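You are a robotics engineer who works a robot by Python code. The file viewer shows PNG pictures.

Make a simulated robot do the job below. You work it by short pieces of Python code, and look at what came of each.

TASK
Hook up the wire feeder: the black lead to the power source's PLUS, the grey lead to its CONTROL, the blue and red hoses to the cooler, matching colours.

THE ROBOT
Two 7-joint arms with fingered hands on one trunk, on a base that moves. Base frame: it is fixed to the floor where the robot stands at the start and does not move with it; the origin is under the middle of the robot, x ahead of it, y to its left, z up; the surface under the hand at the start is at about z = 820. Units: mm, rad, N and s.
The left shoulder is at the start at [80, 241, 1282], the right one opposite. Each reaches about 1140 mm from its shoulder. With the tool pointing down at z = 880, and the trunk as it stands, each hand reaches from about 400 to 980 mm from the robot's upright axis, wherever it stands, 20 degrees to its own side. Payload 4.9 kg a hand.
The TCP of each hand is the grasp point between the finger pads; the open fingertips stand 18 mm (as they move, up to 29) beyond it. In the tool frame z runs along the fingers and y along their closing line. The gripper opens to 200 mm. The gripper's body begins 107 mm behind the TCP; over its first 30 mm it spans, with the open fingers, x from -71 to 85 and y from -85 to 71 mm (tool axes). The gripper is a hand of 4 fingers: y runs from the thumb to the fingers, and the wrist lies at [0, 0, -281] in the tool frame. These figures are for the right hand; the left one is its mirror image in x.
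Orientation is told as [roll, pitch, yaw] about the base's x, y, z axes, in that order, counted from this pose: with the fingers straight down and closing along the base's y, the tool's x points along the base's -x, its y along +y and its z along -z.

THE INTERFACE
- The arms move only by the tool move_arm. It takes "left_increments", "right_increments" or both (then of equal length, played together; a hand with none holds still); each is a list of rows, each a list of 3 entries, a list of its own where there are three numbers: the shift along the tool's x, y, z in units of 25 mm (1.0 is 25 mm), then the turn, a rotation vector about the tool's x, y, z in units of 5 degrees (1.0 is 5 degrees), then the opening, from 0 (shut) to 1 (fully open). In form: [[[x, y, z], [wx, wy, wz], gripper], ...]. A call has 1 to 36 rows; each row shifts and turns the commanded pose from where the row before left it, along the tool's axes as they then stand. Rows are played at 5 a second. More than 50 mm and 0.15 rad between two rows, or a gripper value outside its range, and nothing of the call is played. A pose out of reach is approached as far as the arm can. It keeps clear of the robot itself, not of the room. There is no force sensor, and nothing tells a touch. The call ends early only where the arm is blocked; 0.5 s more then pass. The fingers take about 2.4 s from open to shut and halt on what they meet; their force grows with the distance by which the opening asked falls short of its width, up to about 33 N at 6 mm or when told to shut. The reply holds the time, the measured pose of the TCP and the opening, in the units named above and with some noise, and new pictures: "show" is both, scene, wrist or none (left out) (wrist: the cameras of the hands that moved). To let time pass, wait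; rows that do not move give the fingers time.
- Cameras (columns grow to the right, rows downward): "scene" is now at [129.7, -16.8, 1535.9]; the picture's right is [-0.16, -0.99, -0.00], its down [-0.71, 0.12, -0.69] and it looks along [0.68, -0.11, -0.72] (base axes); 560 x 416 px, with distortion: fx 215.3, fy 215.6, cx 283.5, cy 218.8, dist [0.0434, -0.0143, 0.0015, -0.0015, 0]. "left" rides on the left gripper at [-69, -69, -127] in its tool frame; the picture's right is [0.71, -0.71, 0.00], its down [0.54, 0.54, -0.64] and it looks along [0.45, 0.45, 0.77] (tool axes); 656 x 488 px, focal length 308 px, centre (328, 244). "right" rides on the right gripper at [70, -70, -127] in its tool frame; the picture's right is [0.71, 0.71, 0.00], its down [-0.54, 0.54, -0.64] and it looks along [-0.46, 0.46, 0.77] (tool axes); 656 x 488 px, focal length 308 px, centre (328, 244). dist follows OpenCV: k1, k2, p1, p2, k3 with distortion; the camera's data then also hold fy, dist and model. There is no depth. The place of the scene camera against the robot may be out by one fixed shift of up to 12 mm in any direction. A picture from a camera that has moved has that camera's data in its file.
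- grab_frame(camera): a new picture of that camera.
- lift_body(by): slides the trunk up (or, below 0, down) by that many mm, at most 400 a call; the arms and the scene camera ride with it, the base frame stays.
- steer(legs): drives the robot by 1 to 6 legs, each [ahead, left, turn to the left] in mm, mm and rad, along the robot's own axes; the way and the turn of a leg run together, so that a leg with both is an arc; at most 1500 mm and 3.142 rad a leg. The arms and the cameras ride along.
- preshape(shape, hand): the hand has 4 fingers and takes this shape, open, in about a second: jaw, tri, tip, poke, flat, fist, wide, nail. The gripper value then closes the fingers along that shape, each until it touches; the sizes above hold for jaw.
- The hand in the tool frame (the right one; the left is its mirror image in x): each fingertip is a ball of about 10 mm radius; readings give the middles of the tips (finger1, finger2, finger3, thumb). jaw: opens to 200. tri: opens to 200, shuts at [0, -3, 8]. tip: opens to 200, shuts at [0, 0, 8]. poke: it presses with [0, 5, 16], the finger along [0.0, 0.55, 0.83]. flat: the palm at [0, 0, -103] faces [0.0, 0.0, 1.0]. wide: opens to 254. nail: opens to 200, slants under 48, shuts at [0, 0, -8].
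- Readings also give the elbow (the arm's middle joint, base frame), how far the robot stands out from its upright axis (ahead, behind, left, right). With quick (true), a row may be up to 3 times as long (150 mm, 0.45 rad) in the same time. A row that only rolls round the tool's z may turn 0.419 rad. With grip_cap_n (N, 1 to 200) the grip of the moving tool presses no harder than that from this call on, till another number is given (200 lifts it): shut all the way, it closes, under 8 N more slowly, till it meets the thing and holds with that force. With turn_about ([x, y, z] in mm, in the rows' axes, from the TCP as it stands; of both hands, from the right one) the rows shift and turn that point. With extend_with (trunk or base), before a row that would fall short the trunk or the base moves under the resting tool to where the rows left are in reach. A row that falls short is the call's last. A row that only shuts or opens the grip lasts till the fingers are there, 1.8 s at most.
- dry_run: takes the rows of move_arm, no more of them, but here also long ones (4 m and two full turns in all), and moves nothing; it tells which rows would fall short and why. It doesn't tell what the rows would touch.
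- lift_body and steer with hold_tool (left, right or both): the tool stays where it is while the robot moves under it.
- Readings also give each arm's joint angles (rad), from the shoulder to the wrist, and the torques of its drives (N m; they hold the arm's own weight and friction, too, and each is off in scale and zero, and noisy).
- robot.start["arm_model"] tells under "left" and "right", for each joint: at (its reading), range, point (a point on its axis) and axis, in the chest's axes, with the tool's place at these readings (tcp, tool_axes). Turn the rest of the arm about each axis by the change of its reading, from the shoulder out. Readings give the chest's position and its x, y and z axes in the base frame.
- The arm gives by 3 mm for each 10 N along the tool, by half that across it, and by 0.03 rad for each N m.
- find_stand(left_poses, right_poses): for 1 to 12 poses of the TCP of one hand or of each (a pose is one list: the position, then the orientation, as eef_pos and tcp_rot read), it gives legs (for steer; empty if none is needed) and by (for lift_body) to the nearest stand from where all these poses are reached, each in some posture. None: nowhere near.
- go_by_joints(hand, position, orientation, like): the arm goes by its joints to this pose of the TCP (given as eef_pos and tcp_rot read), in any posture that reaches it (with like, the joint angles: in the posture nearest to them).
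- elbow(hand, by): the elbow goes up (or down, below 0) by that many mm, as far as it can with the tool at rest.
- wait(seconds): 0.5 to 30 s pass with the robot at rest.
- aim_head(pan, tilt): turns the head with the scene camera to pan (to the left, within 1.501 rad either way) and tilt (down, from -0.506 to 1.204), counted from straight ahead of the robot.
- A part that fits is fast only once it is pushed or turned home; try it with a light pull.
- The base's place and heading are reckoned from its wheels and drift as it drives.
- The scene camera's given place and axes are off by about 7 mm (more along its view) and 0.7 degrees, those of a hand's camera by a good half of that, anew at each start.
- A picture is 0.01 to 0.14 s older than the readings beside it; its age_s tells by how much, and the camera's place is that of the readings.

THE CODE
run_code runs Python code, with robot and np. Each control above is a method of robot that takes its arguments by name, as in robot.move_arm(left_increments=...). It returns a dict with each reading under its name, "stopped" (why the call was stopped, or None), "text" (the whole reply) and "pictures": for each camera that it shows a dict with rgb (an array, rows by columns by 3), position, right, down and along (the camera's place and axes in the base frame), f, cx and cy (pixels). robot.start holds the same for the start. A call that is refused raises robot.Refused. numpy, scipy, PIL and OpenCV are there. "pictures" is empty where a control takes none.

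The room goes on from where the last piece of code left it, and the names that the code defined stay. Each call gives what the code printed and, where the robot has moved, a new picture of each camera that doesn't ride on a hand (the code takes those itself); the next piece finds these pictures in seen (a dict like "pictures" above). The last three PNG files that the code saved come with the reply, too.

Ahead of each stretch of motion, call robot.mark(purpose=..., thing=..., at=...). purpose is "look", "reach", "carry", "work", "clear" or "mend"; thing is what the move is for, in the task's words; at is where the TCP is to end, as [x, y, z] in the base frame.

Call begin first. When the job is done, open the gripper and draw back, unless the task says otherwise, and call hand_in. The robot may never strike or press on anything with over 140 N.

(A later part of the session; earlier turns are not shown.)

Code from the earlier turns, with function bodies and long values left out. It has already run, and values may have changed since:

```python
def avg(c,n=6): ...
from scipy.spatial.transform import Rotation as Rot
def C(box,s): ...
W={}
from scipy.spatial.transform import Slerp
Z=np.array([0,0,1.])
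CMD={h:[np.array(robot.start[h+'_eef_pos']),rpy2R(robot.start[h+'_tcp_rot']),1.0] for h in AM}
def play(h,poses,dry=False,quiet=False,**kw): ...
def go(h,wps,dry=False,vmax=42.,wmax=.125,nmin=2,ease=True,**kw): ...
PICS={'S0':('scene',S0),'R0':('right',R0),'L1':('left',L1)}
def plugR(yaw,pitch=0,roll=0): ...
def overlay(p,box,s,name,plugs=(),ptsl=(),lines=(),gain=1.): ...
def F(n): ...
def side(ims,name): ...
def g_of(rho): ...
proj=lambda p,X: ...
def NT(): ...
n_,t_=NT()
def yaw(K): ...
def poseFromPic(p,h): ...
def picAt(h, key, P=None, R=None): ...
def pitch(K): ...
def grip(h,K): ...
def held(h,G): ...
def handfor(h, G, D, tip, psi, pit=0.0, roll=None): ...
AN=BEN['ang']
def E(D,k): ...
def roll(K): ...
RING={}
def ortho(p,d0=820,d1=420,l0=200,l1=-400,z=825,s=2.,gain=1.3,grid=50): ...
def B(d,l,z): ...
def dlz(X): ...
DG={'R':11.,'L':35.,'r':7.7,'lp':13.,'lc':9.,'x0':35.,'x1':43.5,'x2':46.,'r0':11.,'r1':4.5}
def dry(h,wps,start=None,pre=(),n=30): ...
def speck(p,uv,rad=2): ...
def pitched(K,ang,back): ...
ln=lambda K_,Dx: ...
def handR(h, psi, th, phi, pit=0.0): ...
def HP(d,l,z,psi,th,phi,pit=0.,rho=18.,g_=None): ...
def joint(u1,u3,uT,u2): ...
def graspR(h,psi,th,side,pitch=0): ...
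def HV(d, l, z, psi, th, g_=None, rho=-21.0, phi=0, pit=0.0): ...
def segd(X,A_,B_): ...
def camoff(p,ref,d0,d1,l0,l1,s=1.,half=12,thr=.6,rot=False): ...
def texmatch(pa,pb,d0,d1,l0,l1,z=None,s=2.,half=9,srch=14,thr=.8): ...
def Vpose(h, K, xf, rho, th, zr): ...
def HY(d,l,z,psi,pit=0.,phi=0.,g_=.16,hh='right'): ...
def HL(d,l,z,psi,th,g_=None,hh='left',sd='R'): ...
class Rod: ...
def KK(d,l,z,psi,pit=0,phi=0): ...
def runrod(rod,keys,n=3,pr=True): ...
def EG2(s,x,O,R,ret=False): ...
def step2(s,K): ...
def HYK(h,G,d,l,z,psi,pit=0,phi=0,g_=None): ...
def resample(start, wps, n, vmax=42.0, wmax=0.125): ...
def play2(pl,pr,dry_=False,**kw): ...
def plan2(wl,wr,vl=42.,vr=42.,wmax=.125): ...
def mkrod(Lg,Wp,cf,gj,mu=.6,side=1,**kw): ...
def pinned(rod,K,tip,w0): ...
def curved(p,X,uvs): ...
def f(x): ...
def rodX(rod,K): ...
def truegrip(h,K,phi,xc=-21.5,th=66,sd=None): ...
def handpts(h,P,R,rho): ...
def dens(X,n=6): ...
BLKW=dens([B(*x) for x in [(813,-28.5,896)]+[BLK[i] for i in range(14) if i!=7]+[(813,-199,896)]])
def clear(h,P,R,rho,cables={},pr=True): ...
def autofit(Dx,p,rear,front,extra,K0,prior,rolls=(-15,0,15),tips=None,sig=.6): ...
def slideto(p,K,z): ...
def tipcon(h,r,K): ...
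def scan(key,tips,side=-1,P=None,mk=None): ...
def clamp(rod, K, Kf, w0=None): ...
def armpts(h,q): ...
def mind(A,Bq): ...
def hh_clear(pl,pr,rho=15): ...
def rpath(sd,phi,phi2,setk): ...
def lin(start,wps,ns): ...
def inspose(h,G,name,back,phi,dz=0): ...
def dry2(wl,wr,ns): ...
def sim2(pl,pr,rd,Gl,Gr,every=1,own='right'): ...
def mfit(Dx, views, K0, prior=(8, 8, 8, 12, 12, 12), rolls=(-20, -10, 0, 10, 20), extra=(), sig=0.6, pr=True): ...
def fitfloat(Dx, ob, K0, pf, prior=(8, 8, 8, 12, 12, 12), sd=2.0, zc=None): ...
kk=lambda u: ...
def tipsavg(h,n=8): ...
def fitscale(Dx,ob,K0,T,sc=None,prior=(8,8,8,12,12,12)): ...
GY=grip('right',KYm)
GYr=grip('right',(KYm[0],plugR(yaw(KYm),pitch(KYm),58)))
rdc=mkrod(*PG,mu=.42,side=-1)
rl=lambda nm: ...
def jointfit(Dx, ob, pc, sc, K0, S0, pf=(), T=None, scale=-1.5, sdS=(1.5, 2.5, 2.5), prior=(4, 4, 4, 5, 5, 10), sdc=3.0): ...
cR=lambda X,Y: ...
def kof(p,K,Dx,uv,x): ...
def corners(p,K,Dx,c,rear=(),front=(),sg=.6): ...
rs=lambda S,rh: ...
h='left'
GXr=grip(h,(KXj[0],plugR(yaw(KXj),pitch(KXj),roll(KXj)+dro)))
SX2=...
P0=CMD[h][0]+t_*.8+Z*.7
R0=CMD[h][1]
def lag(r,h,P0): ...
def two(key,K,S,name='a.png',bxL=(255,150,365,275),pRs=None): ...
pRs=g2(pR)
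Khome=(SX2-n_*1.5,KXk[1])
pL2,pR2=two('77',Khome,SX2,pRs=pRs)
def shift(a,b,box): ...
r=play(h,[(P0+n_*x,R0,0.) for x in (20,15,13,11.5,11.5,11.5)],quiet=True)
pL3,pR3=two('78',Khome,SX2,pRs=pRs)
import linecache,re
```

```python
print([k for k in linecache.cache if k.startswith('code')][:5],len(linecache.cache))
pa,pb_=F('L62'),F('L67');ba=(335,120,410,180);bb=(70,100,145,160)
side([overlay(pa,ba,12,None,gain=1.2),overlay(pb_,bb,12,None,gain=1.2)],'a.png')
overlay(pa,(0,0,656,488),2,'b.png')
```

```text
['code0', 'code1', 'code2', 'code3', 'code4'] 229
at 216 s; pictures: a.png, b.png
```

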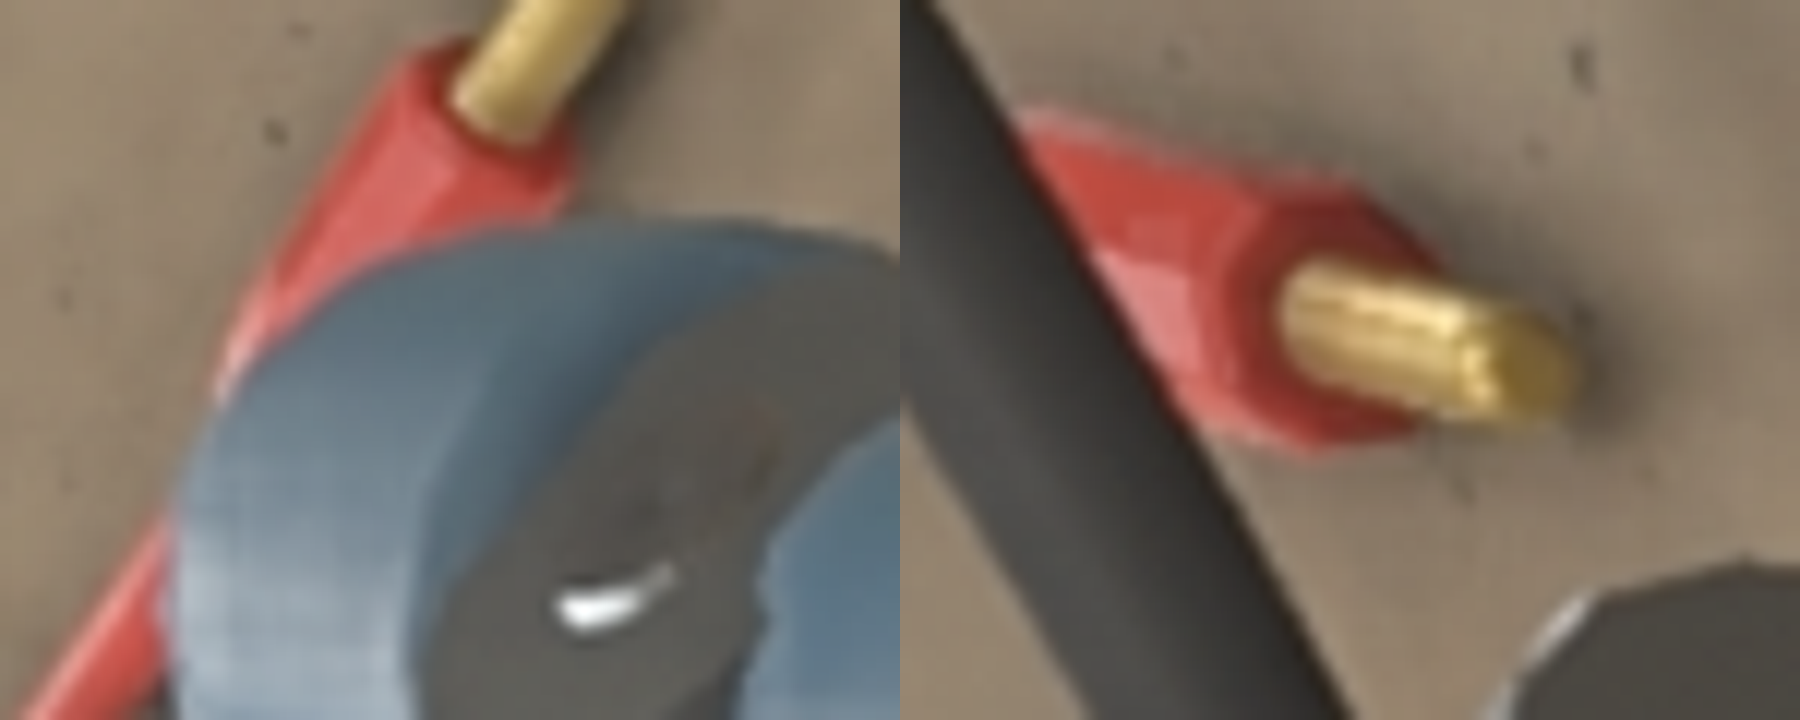

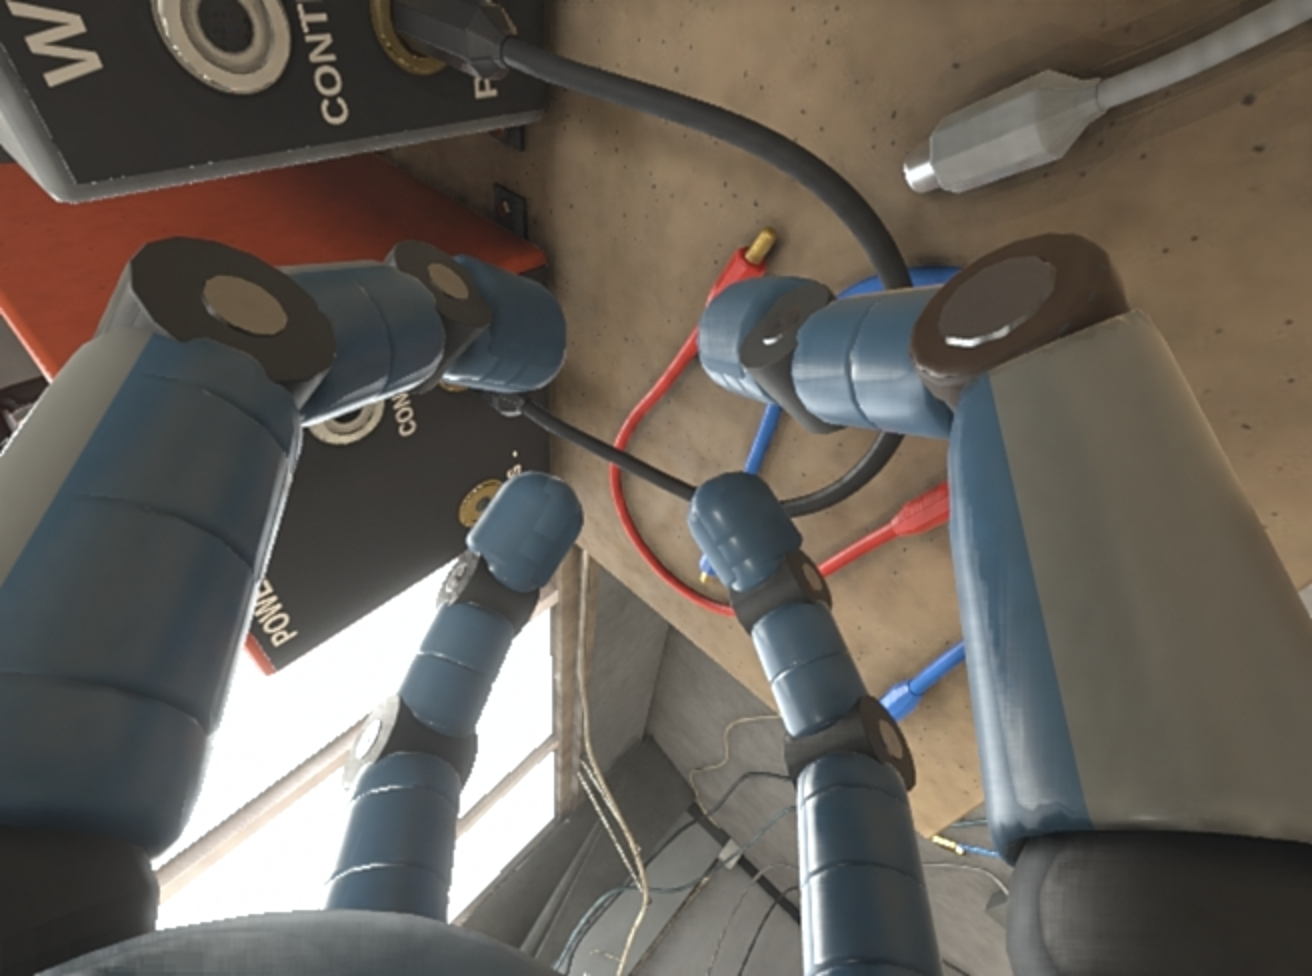

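```python
KXh=(SX2+n_*.5,plugR(AN,0,roll(held('left',GXr))));print(roll(KXh))
g27=g_of(27);Pn=P0+n_*13.3
def tipR(psi,tilt=0.,sgn=1):
    # hand over a plug of heading psi (bench), pinch across it; sgn=1: tool x along the plug's heading
    a=plugR(AN+psi,tilt);x=a[:,0]*sgn;z=-a[:,2];return np.c_[x,np.cross(z,x),z]
Rb1=tipR(86);print(Rb1.T@np.c_[n_,t_,Z],np.degrees(Rot.from_matrix(R0.T@Rb1).magnitude()))
sl=Slerp([0,1],Rot.from_matrix(np.array([R0,Rb1])))
wl=[(Pn-n_*22+Z*45,sl(.04).as_matrix(),g27),(B(700,15,1060),sl(.3).as_matrix(),.4),(B(560,70,1010),sl(.85).as_matrix(),.6),(B(512,78,950),Rb1,.8)]
wr=[HYK('right',GYr,748,-280,984,-5,-3,32),HYK('right',GYr,770,-215,976,-1,-1,32),inspose('right',GYr,'f_ctl',30,32)]
st=CMD['left'];CMD['left']=[Pn-n_*4,R0,g27]
pl,pr=plan2(wl,wr,40,40,.125);print(len(pl));CMD['left']=st
for a,b in zip(pl,pr):
    clamp(rdc,KXh,(b[0]+b[1]@GYr[0],b[1]@GYr[1]));Cc=dens(rdc.C,3);rho=(a[2]*100+10)/2**.5
    print(dlz(a[0]).round(),'L',{k:round(v) for k,v in clear('left',a[0],a[1],rho,{'g':Cc},False).items()},'R',{k:round(v) for k,v in clear('right',b[0],b[1],14,{'g':Cc[:-4]},False).items()},'hh %.0f'%hh_clear(a,b,rho),'cb %.0f'%(mind(Cc,BLKW)-8))
play2(pl,pr,True);print(dlz(rdc.C[::2]).round())
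```

```text
-38.00000000000002
[[ 0.07  1.    0.  ]
 [ 1.   -0.07  0.  ]
 [ 0.    0.   -1.  ]] 87.94506966874968
15
[777. -29. 989.] L {'bench': 122, 'box': 14, 'g': 15, 'black': 57} R {'bench': 129, 'box': 72, 'g': 4, 'black': 58} hh 58 cb 33
[ 762.  -27. 1020.] L {'bench': 154, 'box': 27, 'g': 17, 'black': 86} R {'bench': 128, 'box': 70, 'g': 5, 'black': 55} hh 51 cb 32
[ 741.  -14. 1042.] L {'bench': 179, 'box': 47, 'g': 28, 'black': 103} R {'bench': 127, 'box': 67, 'g': 6, 'black': 52} hh 74 cb 31
[ 723.    0. 1054.] L {'bench': 188, 'box': 65, 'g': 41, 'black': 116} R {'bench': 126, 'box': 65, 'g': 7, 'black': 49} hh 98 cb 31
[ 704.   13. 1060.] L {'bench': 192, 'box': 79, 'g': 54, 'black': 125} R {'bench': 125, 'box': 63, 'g': 8, 'black': 47} hh 120 cb 30
[ 683.   23. 1059.] L {'bench': 190, 'box': 92, 'g': 66, 'black': 130} R {'bench': 124, 'box': 61, 'g': 9, 'black': 45} hh 125 cb 29
[ 664.   32. 1056.] L {'bench': 188, 'box': 103, 'g': 78, 'black': 135} R {'bench': 123, 'box': 59, 'g': 10, 'black': 44} hh 130 cb 29
[ 645.   41. 1051.] L {'bench': 184, 'box': 115, 'g': 91, 'black': 140} R {'bench': 122, 'box': 57, 'g': 11, 'black': 44} hh 137 cb 29
[ 626.   49. 1044.] L {'bench': 179, 'box': 127, 'g': 96, 'black': 148} R {'bench': 121, 'box': 55, 'g': 12, 'black': 44} hh 140 cb 28
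[ 606.   57. 1035.] L {'bench': 173, 'box': 141, 'g': 95, 'black': 155} R {'bench': 119, 'box': 53, 'g': 13, 'black': 43} hh 139 cb 28
[ 585.   63. 1024.] L {'bench': 167, 'box': 157, 'g': 93, 'black': 146} R {'bench': 118, 'box': 50, 'g': 13, 'black': 43} hh 141 cb 27
[ 562.   69. 1011.] L {'bench': 159, 'box': 172, 'g': 92, 'black': 138} R {'bench': 116, 'box': 46, 'g': 13, 'black': 43} hh 144 cb 26
[538.  74. 987.] L {'bench': 140, 'box': 187, 'g': 84, 'black': 122} R {'bench': 114, 'box': 42, 'g': 13, 'black': 42} hh 138 cb 25
[520.  77. 962.] L {'bench': 120, 'box': 197, 'g': 79, 'black': 109} R {'bench': 113, 'box': 38, 'g': 13, 'black': 42} hh 133 cb 24
[512.  78. 950.] L {'bench': 111, 'box': 202, 'g': 80, 'black': 106} R {'bench': 112, 'box': 36, 'g': 13, 'black': 42} hh 133 cb 24
15 ['every row is in reach']
[[ 768.  -29.  971.]
 [ 719.  -30.  964.]
 [ 672.  -31.  948.]
 [ 628.  -31.  927.]
 [ 586.  -52.  910.]
 [ 563.  -95.  904.]
 [ 569. -143.  909.]
 [ 602. -176.  925.]
 [ 645. -187.  945.]
 [ 692. -195.  962.]
 [ 740. -198.  970.]]
at 216 s; pictures: scene
```

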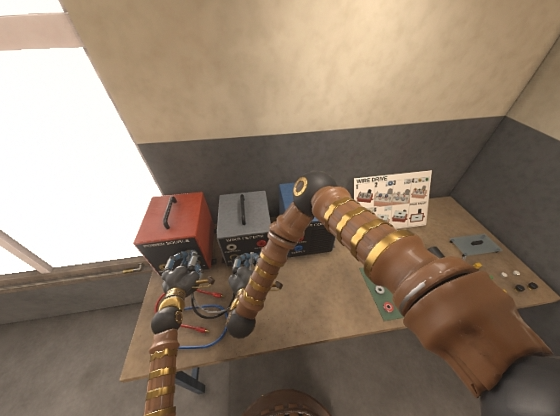

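```python
robot.mark(purpose='clear',thing='grey lead',at=[float(x) for x in wl[0][0]])
r=play('left',[(Pn,R0,.12),(Pn,R0,.2),(Pn-n_*1,R0,g27),(Pn-n_*2.5,R0,g27),(Pn-n_*4,R0,g27)],quiet=True);print(r['left_grip_width'])
robot.mark(purpose='carry',thing='grey lead',at=[float(x) for x in wr[-1][0]])
pl,pr=plan2(wl,wr,40,40,.125);r=play2(pl,pr)
```

```text
57.5
left t 225.5 stopped None pos [473.7 193.  948.3] err [-3.61  0.18 -1.7 ] rot err deg [ 0.01 -0.06  0.01] w 156.5
  q [-1.241, -0.677, 1.255, 2.248, 0.679, -1.911, 0.267] elbow [70.8, 208.3, 1122.8] chest z 1481.4
  tips [[-88.9, -0.1, 8.0], [-0.4, 89.1, 7.6], [89.2, -0.3, 7.1], [-0.3, -88.9, 8.8]]
right t 225.5 stopped None pos [780.2 -19.7 972.7] err [ 0.16  2.41 -0.63] rot err deg [0.04 0.22 0.14] w 18.2
  q [-0.143, 1.319, -2.344, 1.634, 0.154, -1.719, 0.059] elbow [675.8, -331.3, 1339.5] chest z 1481.4
  tips [[18.4, 0.2, 8.4], [-0.2, 18.1, 8.7], [-18.0, -0.3, 7.7], [0.5, -17.6, 8.7]]
at 225 s; pictures: scene
```

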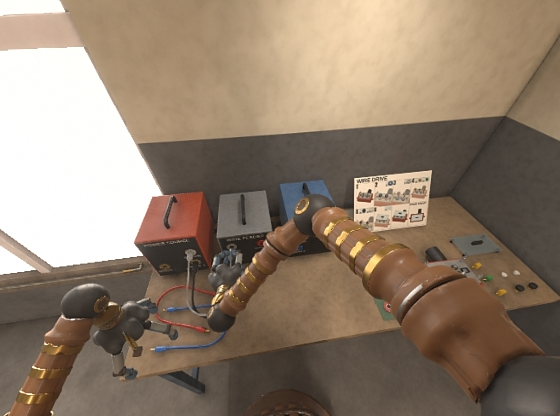

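```python
PICS['L79']=('left',avg('left',4));PICS['R79']=('right',avg('right',4));PICS['S79']=('scene',avg('scene',4));pL=picAt('left','L79');pR=picAt('right','R79')
print(poseFromPic(PICS['L79'][1],'left')[0]-CMD['left'][0],poseFromPic(PICS['R79'][1],'right')[0]-CMD['right'][0])
KY=held('right',GY);bxR=(255,130,370,270)
overlay(pL,(0,0,656,488),2,'a.png')
overlay(pR,(0,0,656,488),2,'b.png',[(DG,*KY),(DG,*KXh)],lines=rl('p_ctl')+rl('f_ctl'),gain=1.2)
side([overlay(pR,bxR,8,None,gain=1.3),overlay(pR,bxR,8,None,[(DG,*KY)],lines=rs(W['f_ctl'],8.5),gain=1.3)],'c.png')
```

```text
[-2.94  0.91 -0.21] [0.79 0.93 0.68]
at 225 s; pictures: a.png, b.png, c.png
```

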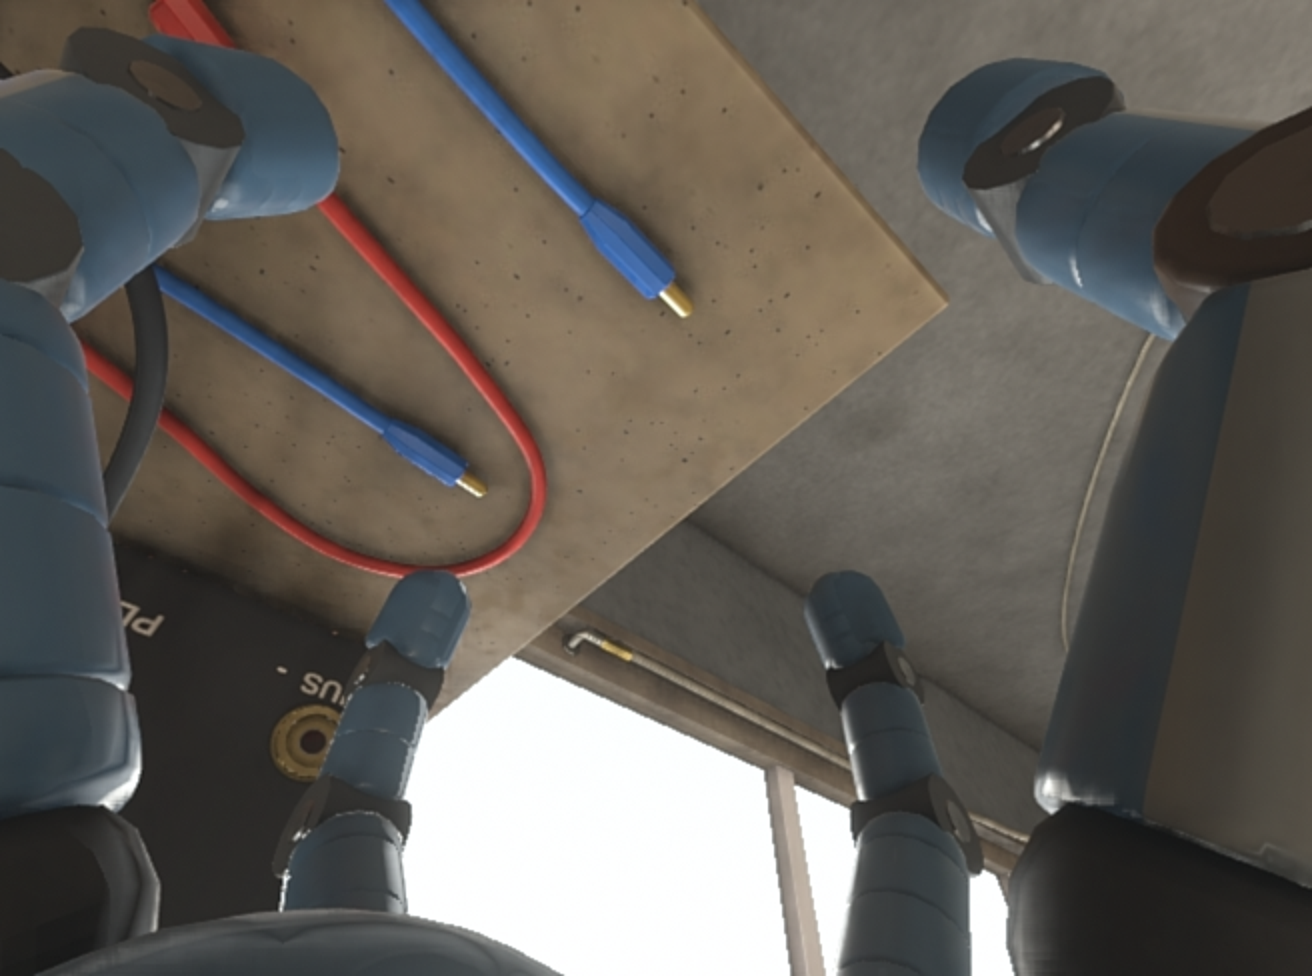

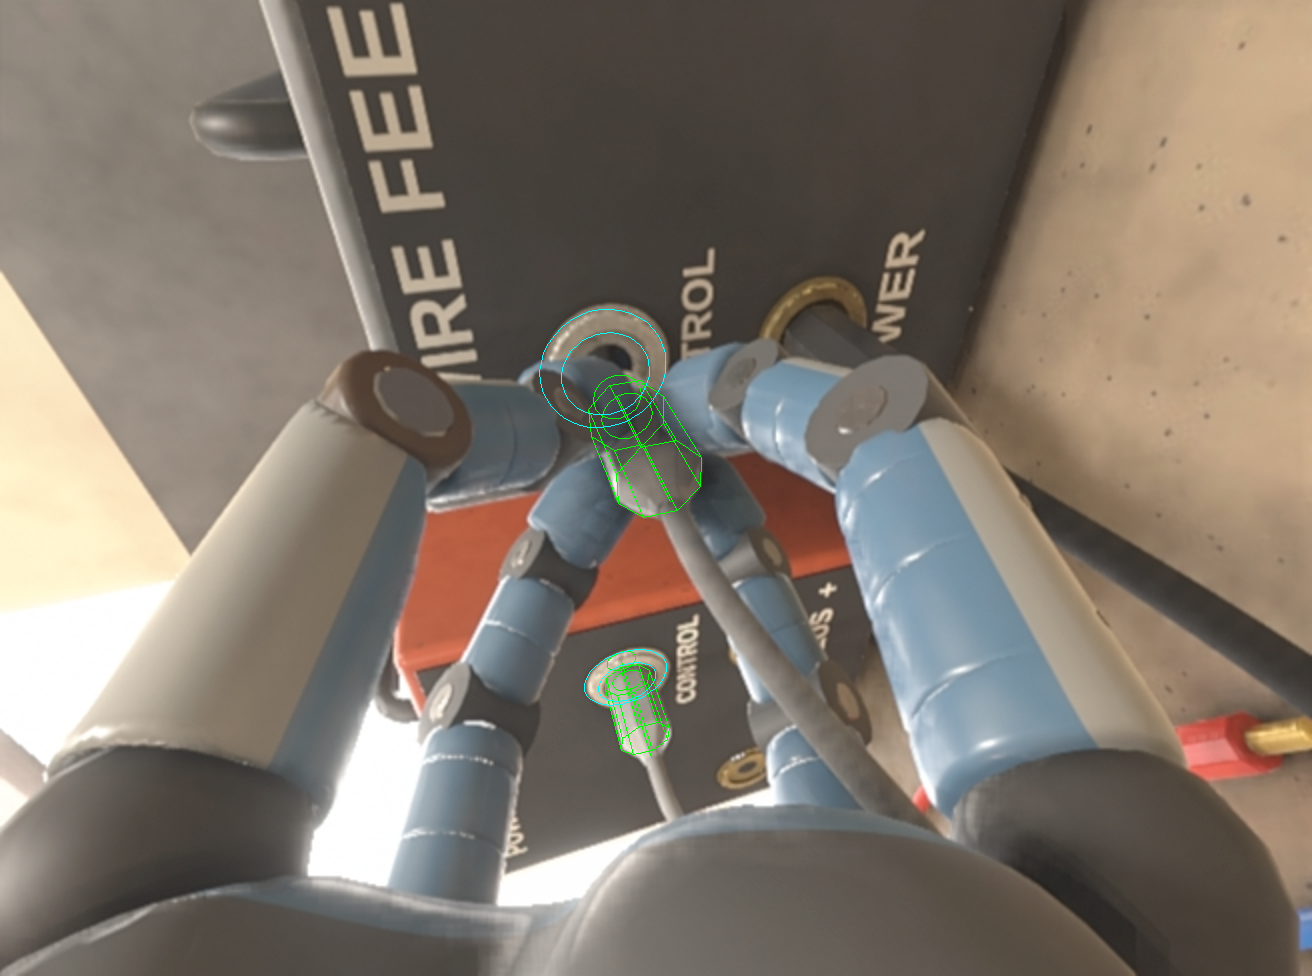

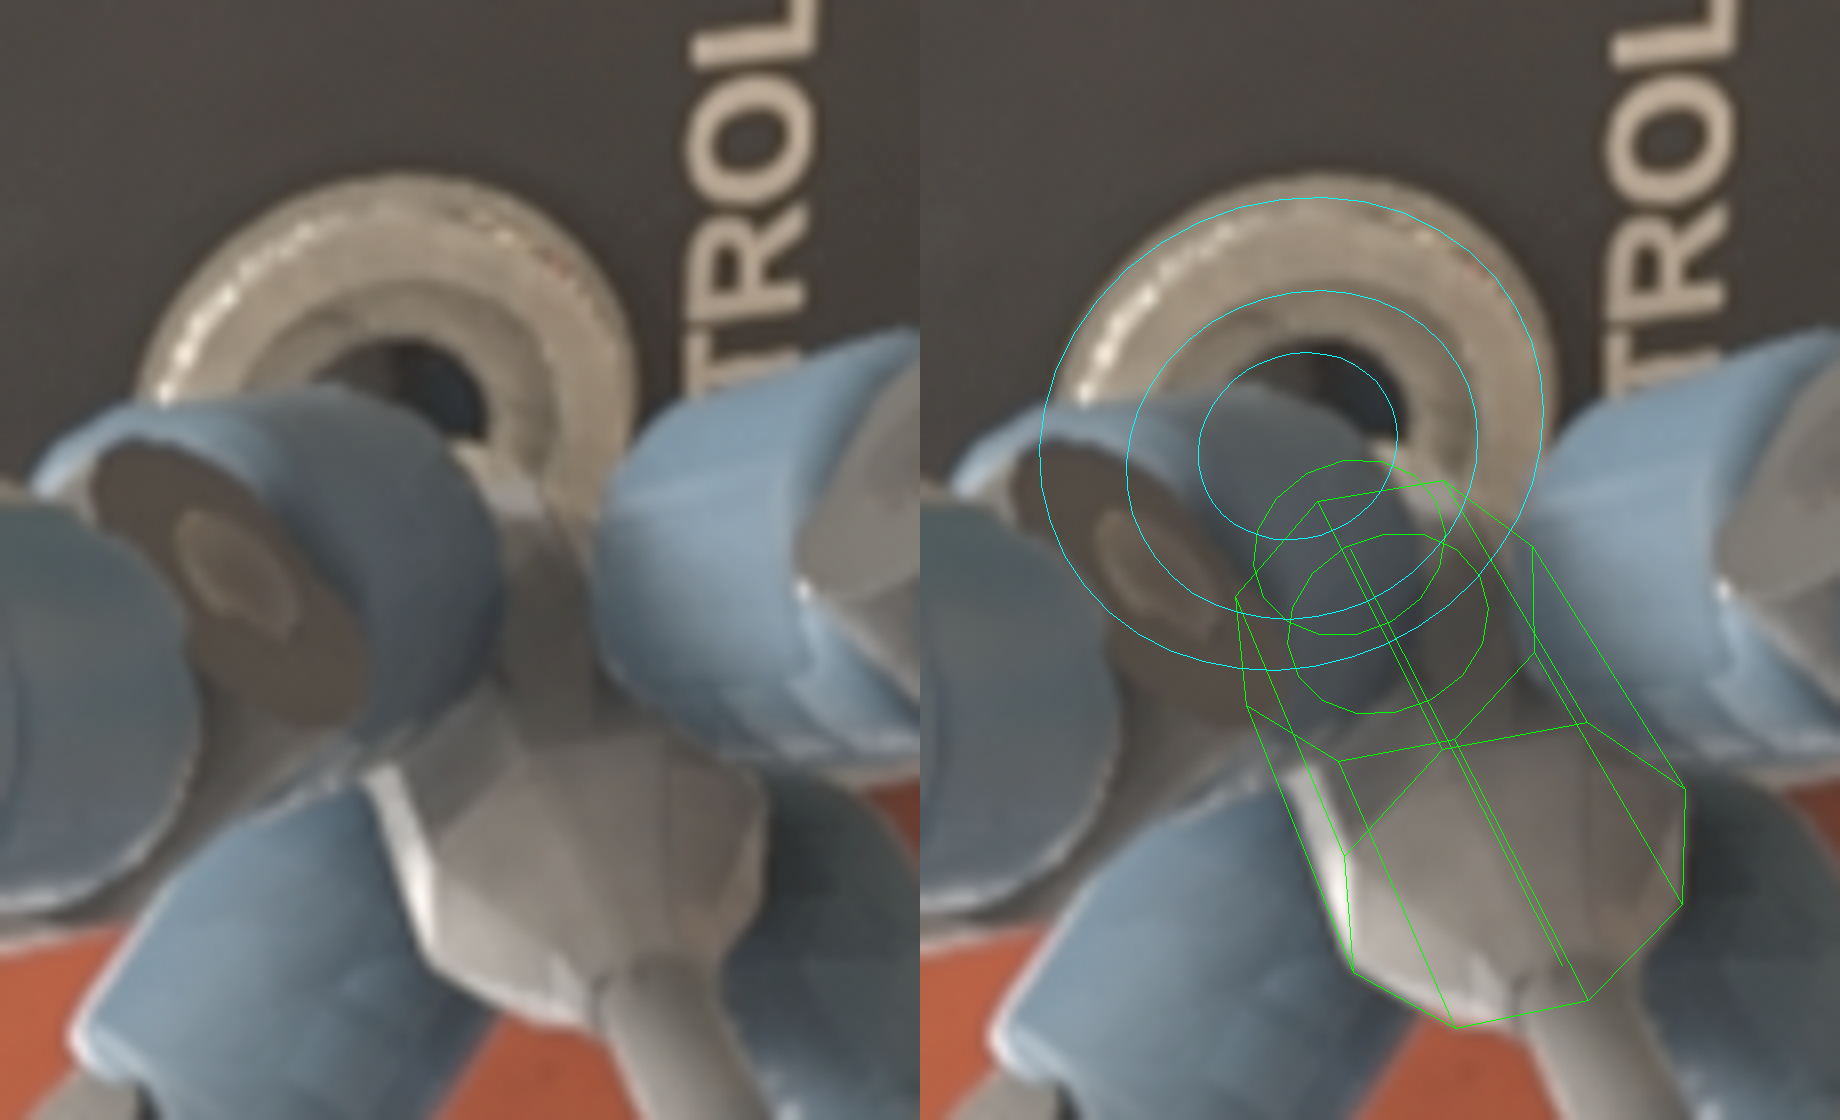

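```python
h='right';cR=C(bxR,8)
ob=corners(pR,KY,DG,cR,[(525,745),(665,728),(767,790),(763,905),(433,968),(535,1022),(425,860)],[(543,487)])
k6=kof(pR,KY,DG,cR(433,968),-33);ob+=[(pR,E(DG,k6),cR(362,780),.5),(pR,np.array([-45.,0,0]),cR(658,1003),1.5),(pR,E(DG,kof(pR,KY,DG,cR(665,728),-33)),cR(582,575),.7)]
hole=[cR(*u) for u in [(320,378),(352,350),(395,338),(440,345),(472,372),(487,410)]]
outp=[cR(*u) for u in [(135,395),(160,325),(205,260),(270,210),(340,180),(405,172),(480,184),(550,222),(605,285),(635,360),(637,420)]]
rimp=[cR(*u) for u in [(240,390),(275,335),(330,295),(400,278),(470,290),(525,328),(555,390)]]
TY=CMD[h][0]+np.array([[18.3,0,7.8],[-.2,18.1,8.3],[-18,-.3,7.7],[0,-17.8,7.8]])@CMD[h][1].T
KYj,SY,_=jointfit(DG,ob,[(pR,12,7.7,[cR(455,440),cR(490,447)],.6)],[(pR,None,-.25,hole,.4),(pR,*RING['out'],outp,.4),(pR,*RING['rim'],rimp,.7)],KY,W['f_ctl'],[],TY,sdS=(1.2,2,2));tipcon(h,r,KYj)
overlay(pR,bxR,8,'c.png',[(DG,*KYj)],lines=rs(SY,8.5),gain=1.3)
```

```text
x [-1.6 -1.6  0.8 -0.   0.1 -2.1 -0.3 -1.7 -1.1 -1.5  8.1]
[np.float64(2.9), np.float64(1.4), np.float64(1.0), np.float64(1.4), np.float64(2.3), np.float64(0.6)]
tip-socket d,l,z [-19.2  -0.3   0.2] +- [1.2 0.6 0.4] head -1.4 pitch -1.6 roll 44.3 socket [ 814.8 -200.6  970.4]
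  tips x [-21.2 -20.5 -14.7 -14.3] radial [18.6 18.  17.2 17.2]
at 225 s; pictures: c.png
```

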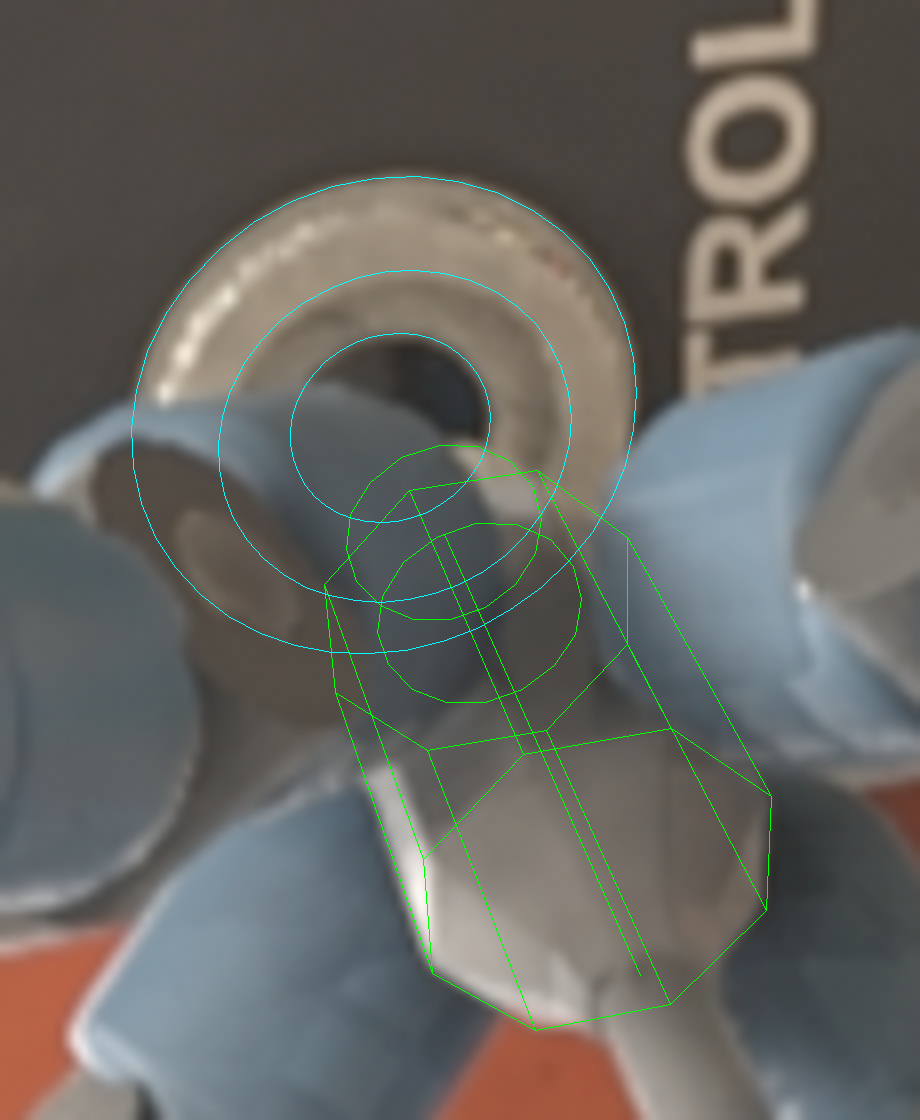

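```python
dro=roll(held(h,GYr))-roll(KYj);GY=grip(h,KYj);GYr=grip(h,(KYj[0],plugR(yaw(KYj),pitch(KYj),roll(KYj)+dro)))
P1,R1=handfor(h,GY,DG,SY-n_*3.5+t_*.3,AN,-.3)
robot.mark(purpose='carry',thing='grey lead',at=[float(x) for x in P1]);r=go(h,[(P1,R1,0.)],vmax=8,wmax=.03)
```

```text
right t 226.9 stopped None pos [795.3 -16.9 972. ] err [-0.07  1.99 -0.29] rot err deg [-0.18 -0.1   0.18] w 18.2
  q [-0.103, 1.286, -2.321, 1.606, 0.063, -1.695, 0.002] elbow [678.0, -346.4, 1327.6] chest z 1480.1
  tips [[18.4, 0.2, 8.4], [-0.2, 18.1, 8.7], [-18.0, -0.3, 7.7], [0.5, -17.6, 8.7]]
at 227 s; pictures: scene
```

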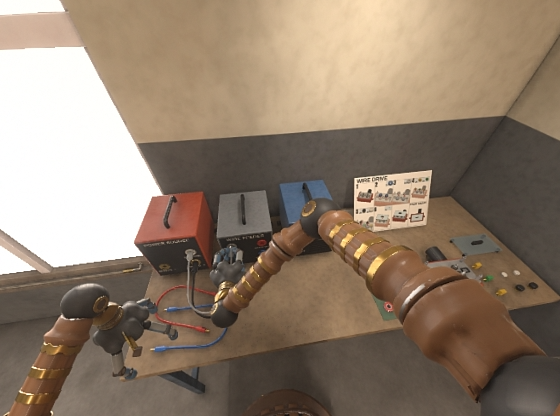

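```python
PICS['R80']=('right',avg('right',4));pR=picAt('right','R80');print(poseFromPic(PICS['R80'][1],'right')[0]-CMD['right'][0]);KY=held(h,GY);bxR=(255,140,370,270)
side([overlay(pR,bxR,8,None,gain=1.3),overlay(pR,bxR,8,None,[(DG,*KY)],lines=rs(SY,8.5),gain=1.3)],'c.png')
```

```text
[-0.05  2.81  0.16]
at 227 s; pictures: c.png
```

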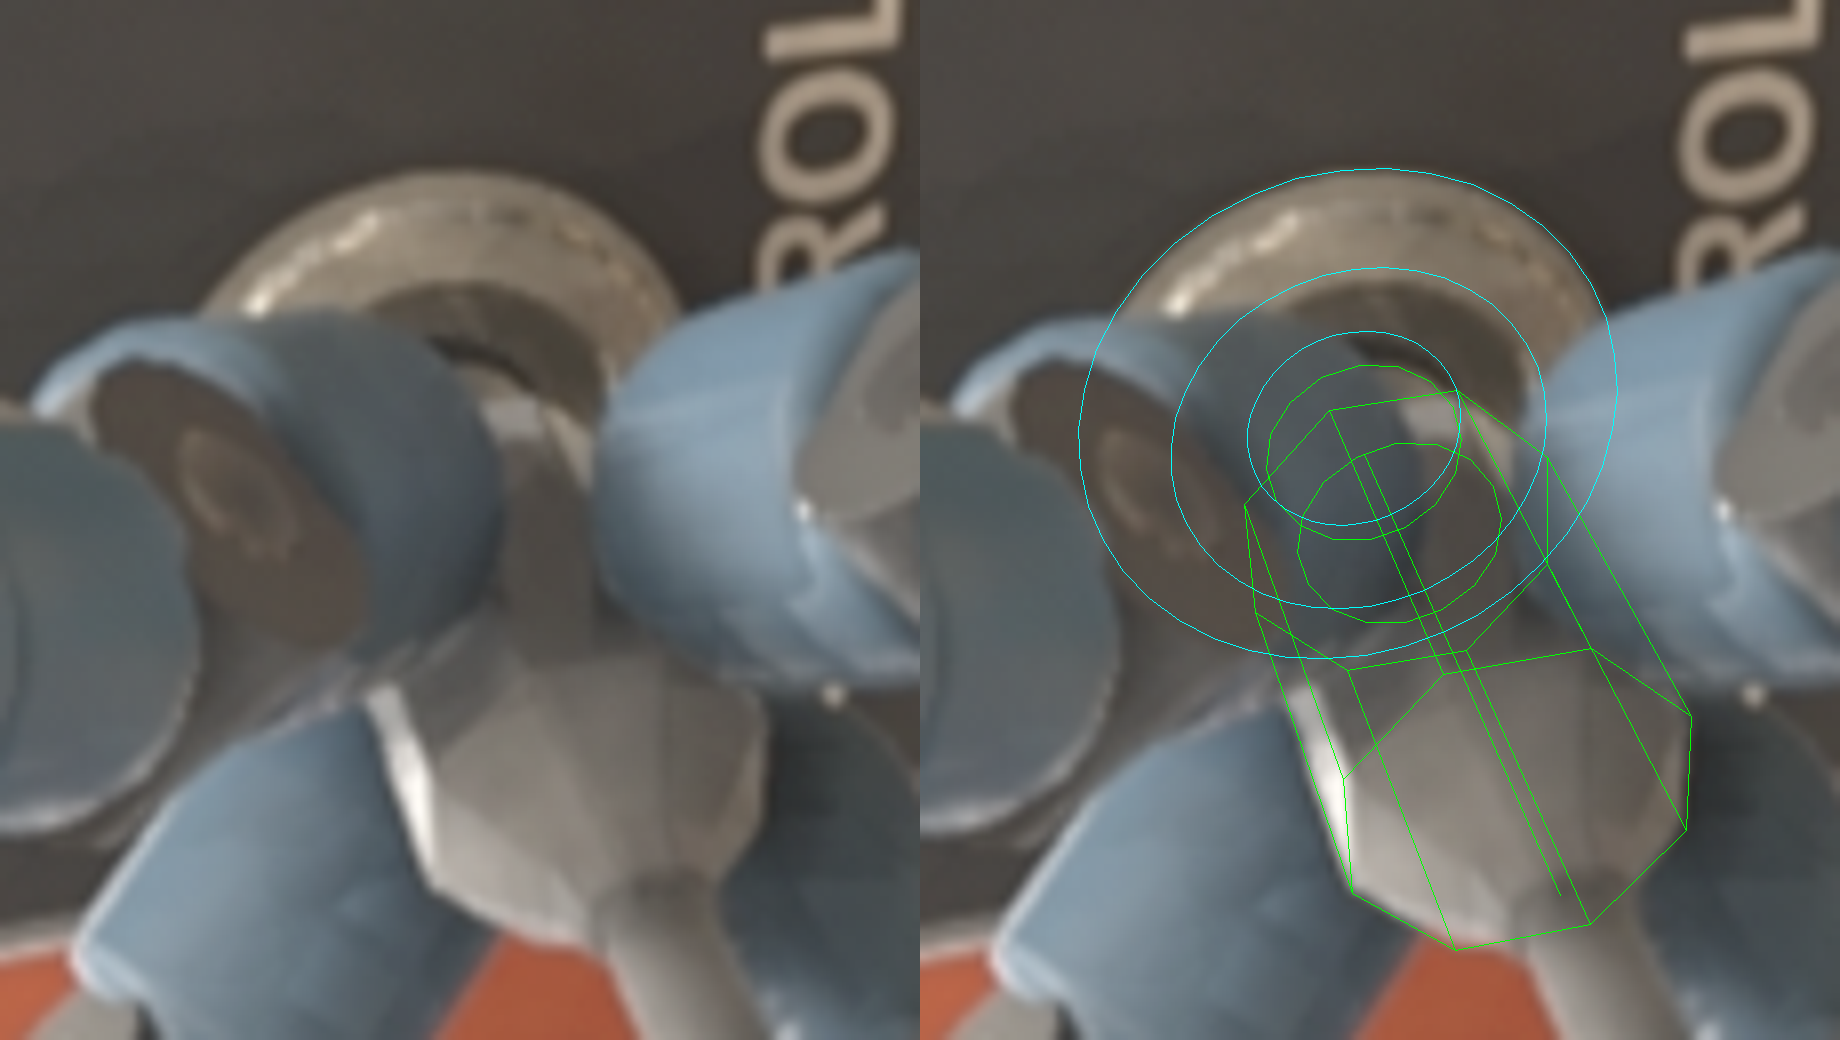

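```python
P0=CMD[h][0]+Z*.3;R0=CMD[h][1]
robot.mark(purpose='work',thing='grey lead',at=[float(x) for x in P0+n_*17])
r=play(h,[(P0+n_*x,R0,0.) for x in (1.5,3.5,5.5,7.5,9.5,11.5,13)],quiet=True,grip_cap_n=24);lag(r,h,P0)
if (np.array(r[h+'_eef_pos'])-P0)@n_>8.5:
    r=play(h,[(P0+n_*x,R0,0.) for x in (15,17,19,21,23,24,24)],quiet=True);lag(r,h,P0)
```

```text
t 228.8 cmd 13.0 reached d,l,z [ 8.3  2.1 -0.2] rot [-0.3 -0.1  0. ] w 18.5 [[18.0, -0.6, 7.2], [-0.2, 18.1, 8.7], [-18.0, 0.3, 6.6], [0.5, -18.0, 6.8]] None
at 229 s; pictures: scene
```

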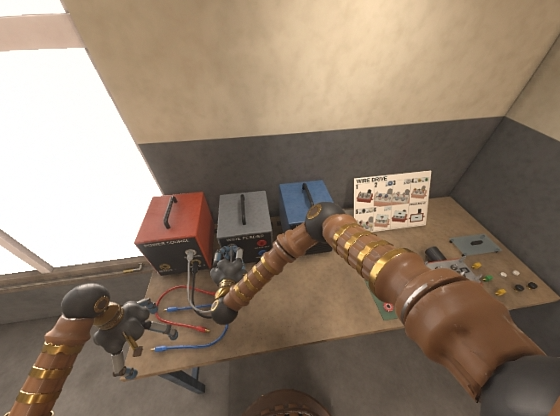

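```python
def one(key,h,bx,K=None,name='a.png'):
    PICS[key]=(h,avg(h,3));a=picAt(h,key);print((poseFromPic(PICS[key][1],h)[0]-P0)@np.c_[n_,t_,Z]);overlay(a,bx,8,name,gain=1.3);return a
pa=one('R81',h,(255,150,370,280))
```

```text
[ 8.71  1.52 -0.42]
at 229 s; pictures: a.png
```

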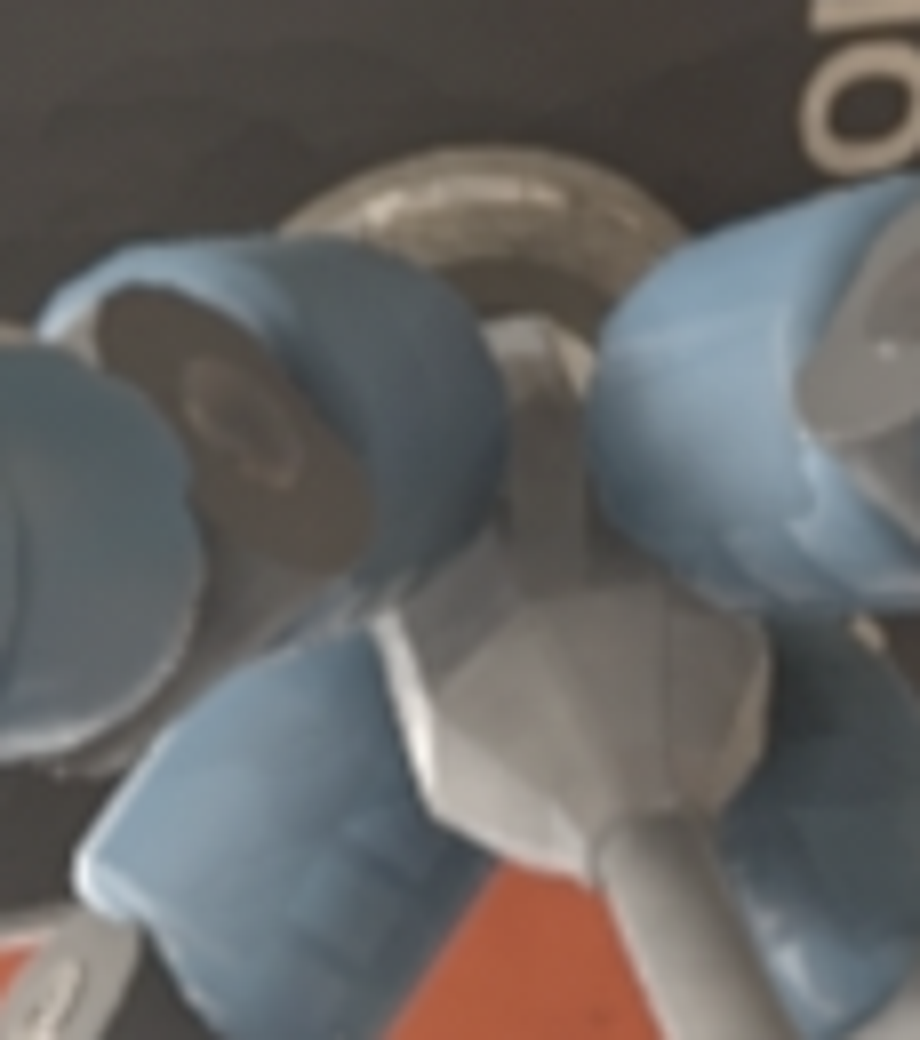

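```python
r=play(h,[(P0+n_*x,R0,0.) for x in (15,17,19,21,23,24,24)],quiet=True);lag(r,h,P0)
```

```text
t 230.4 cmd 24.0 reached d,l,z [14.2  0.7  0.2] rot [-0.3  0.   0.2] w 18.9 [[18.0, -0.6, 7.2], [-0.7, 17.3, 7.7], [-16.8, 1.1, 7.6], [0.5, -18.0, 6.8]] None
at 230 s; pictures: scene
```

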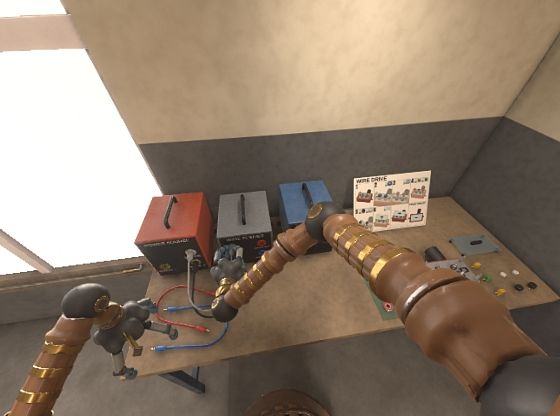

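```python
pb=one('R82',h,(255,150,370,280))
```

```text
[13.39  0.62 -0.12]
at 230 s; pictures: a.png
```

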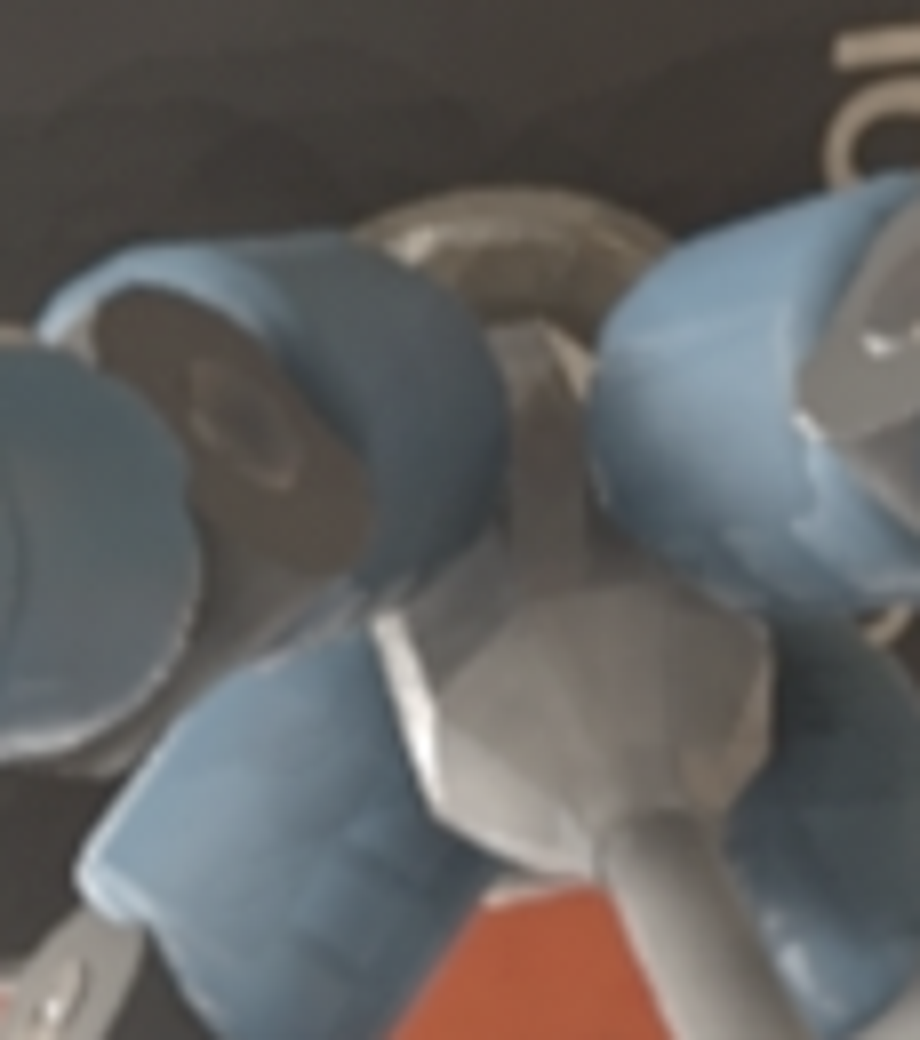

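```python
r=play(h,[(P0+n_*x,R0,0.) for x in (25.5,27,27)],quiet=True);lag(r,h,P0)
```

```text
t 231.1 cmd 27.0 reached d,l,z [14.5  0.7  0.3] rot [-0.2  0.   0.1] w 19.3 [[18.0, -0.6, 7.2], [-0.7, 17.3, 7.7], [-16.8, 1.1, 7.6], [0.5, -18.0, 6.8]] None
at 231 s; pictures: scene
```

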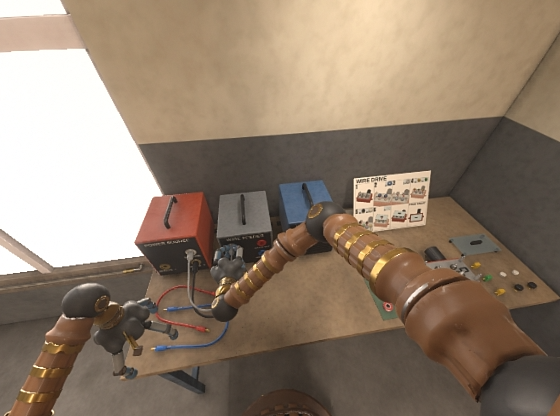

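```python
pc=one('R83',h,(255,150,370,280));print('ring',shift(pb,pc,(305,168,335,182)),'plug',shift(pb,pc,(305,222,345,258)),'text',shift(pb,pc,(350,110,375,165)))
```

```text
[13.83  0.6   0.01]
ring [0.26 0.25] plug [0.29 0.12] text [0.23 0.19]
at 231 s; pictures: a.png
```

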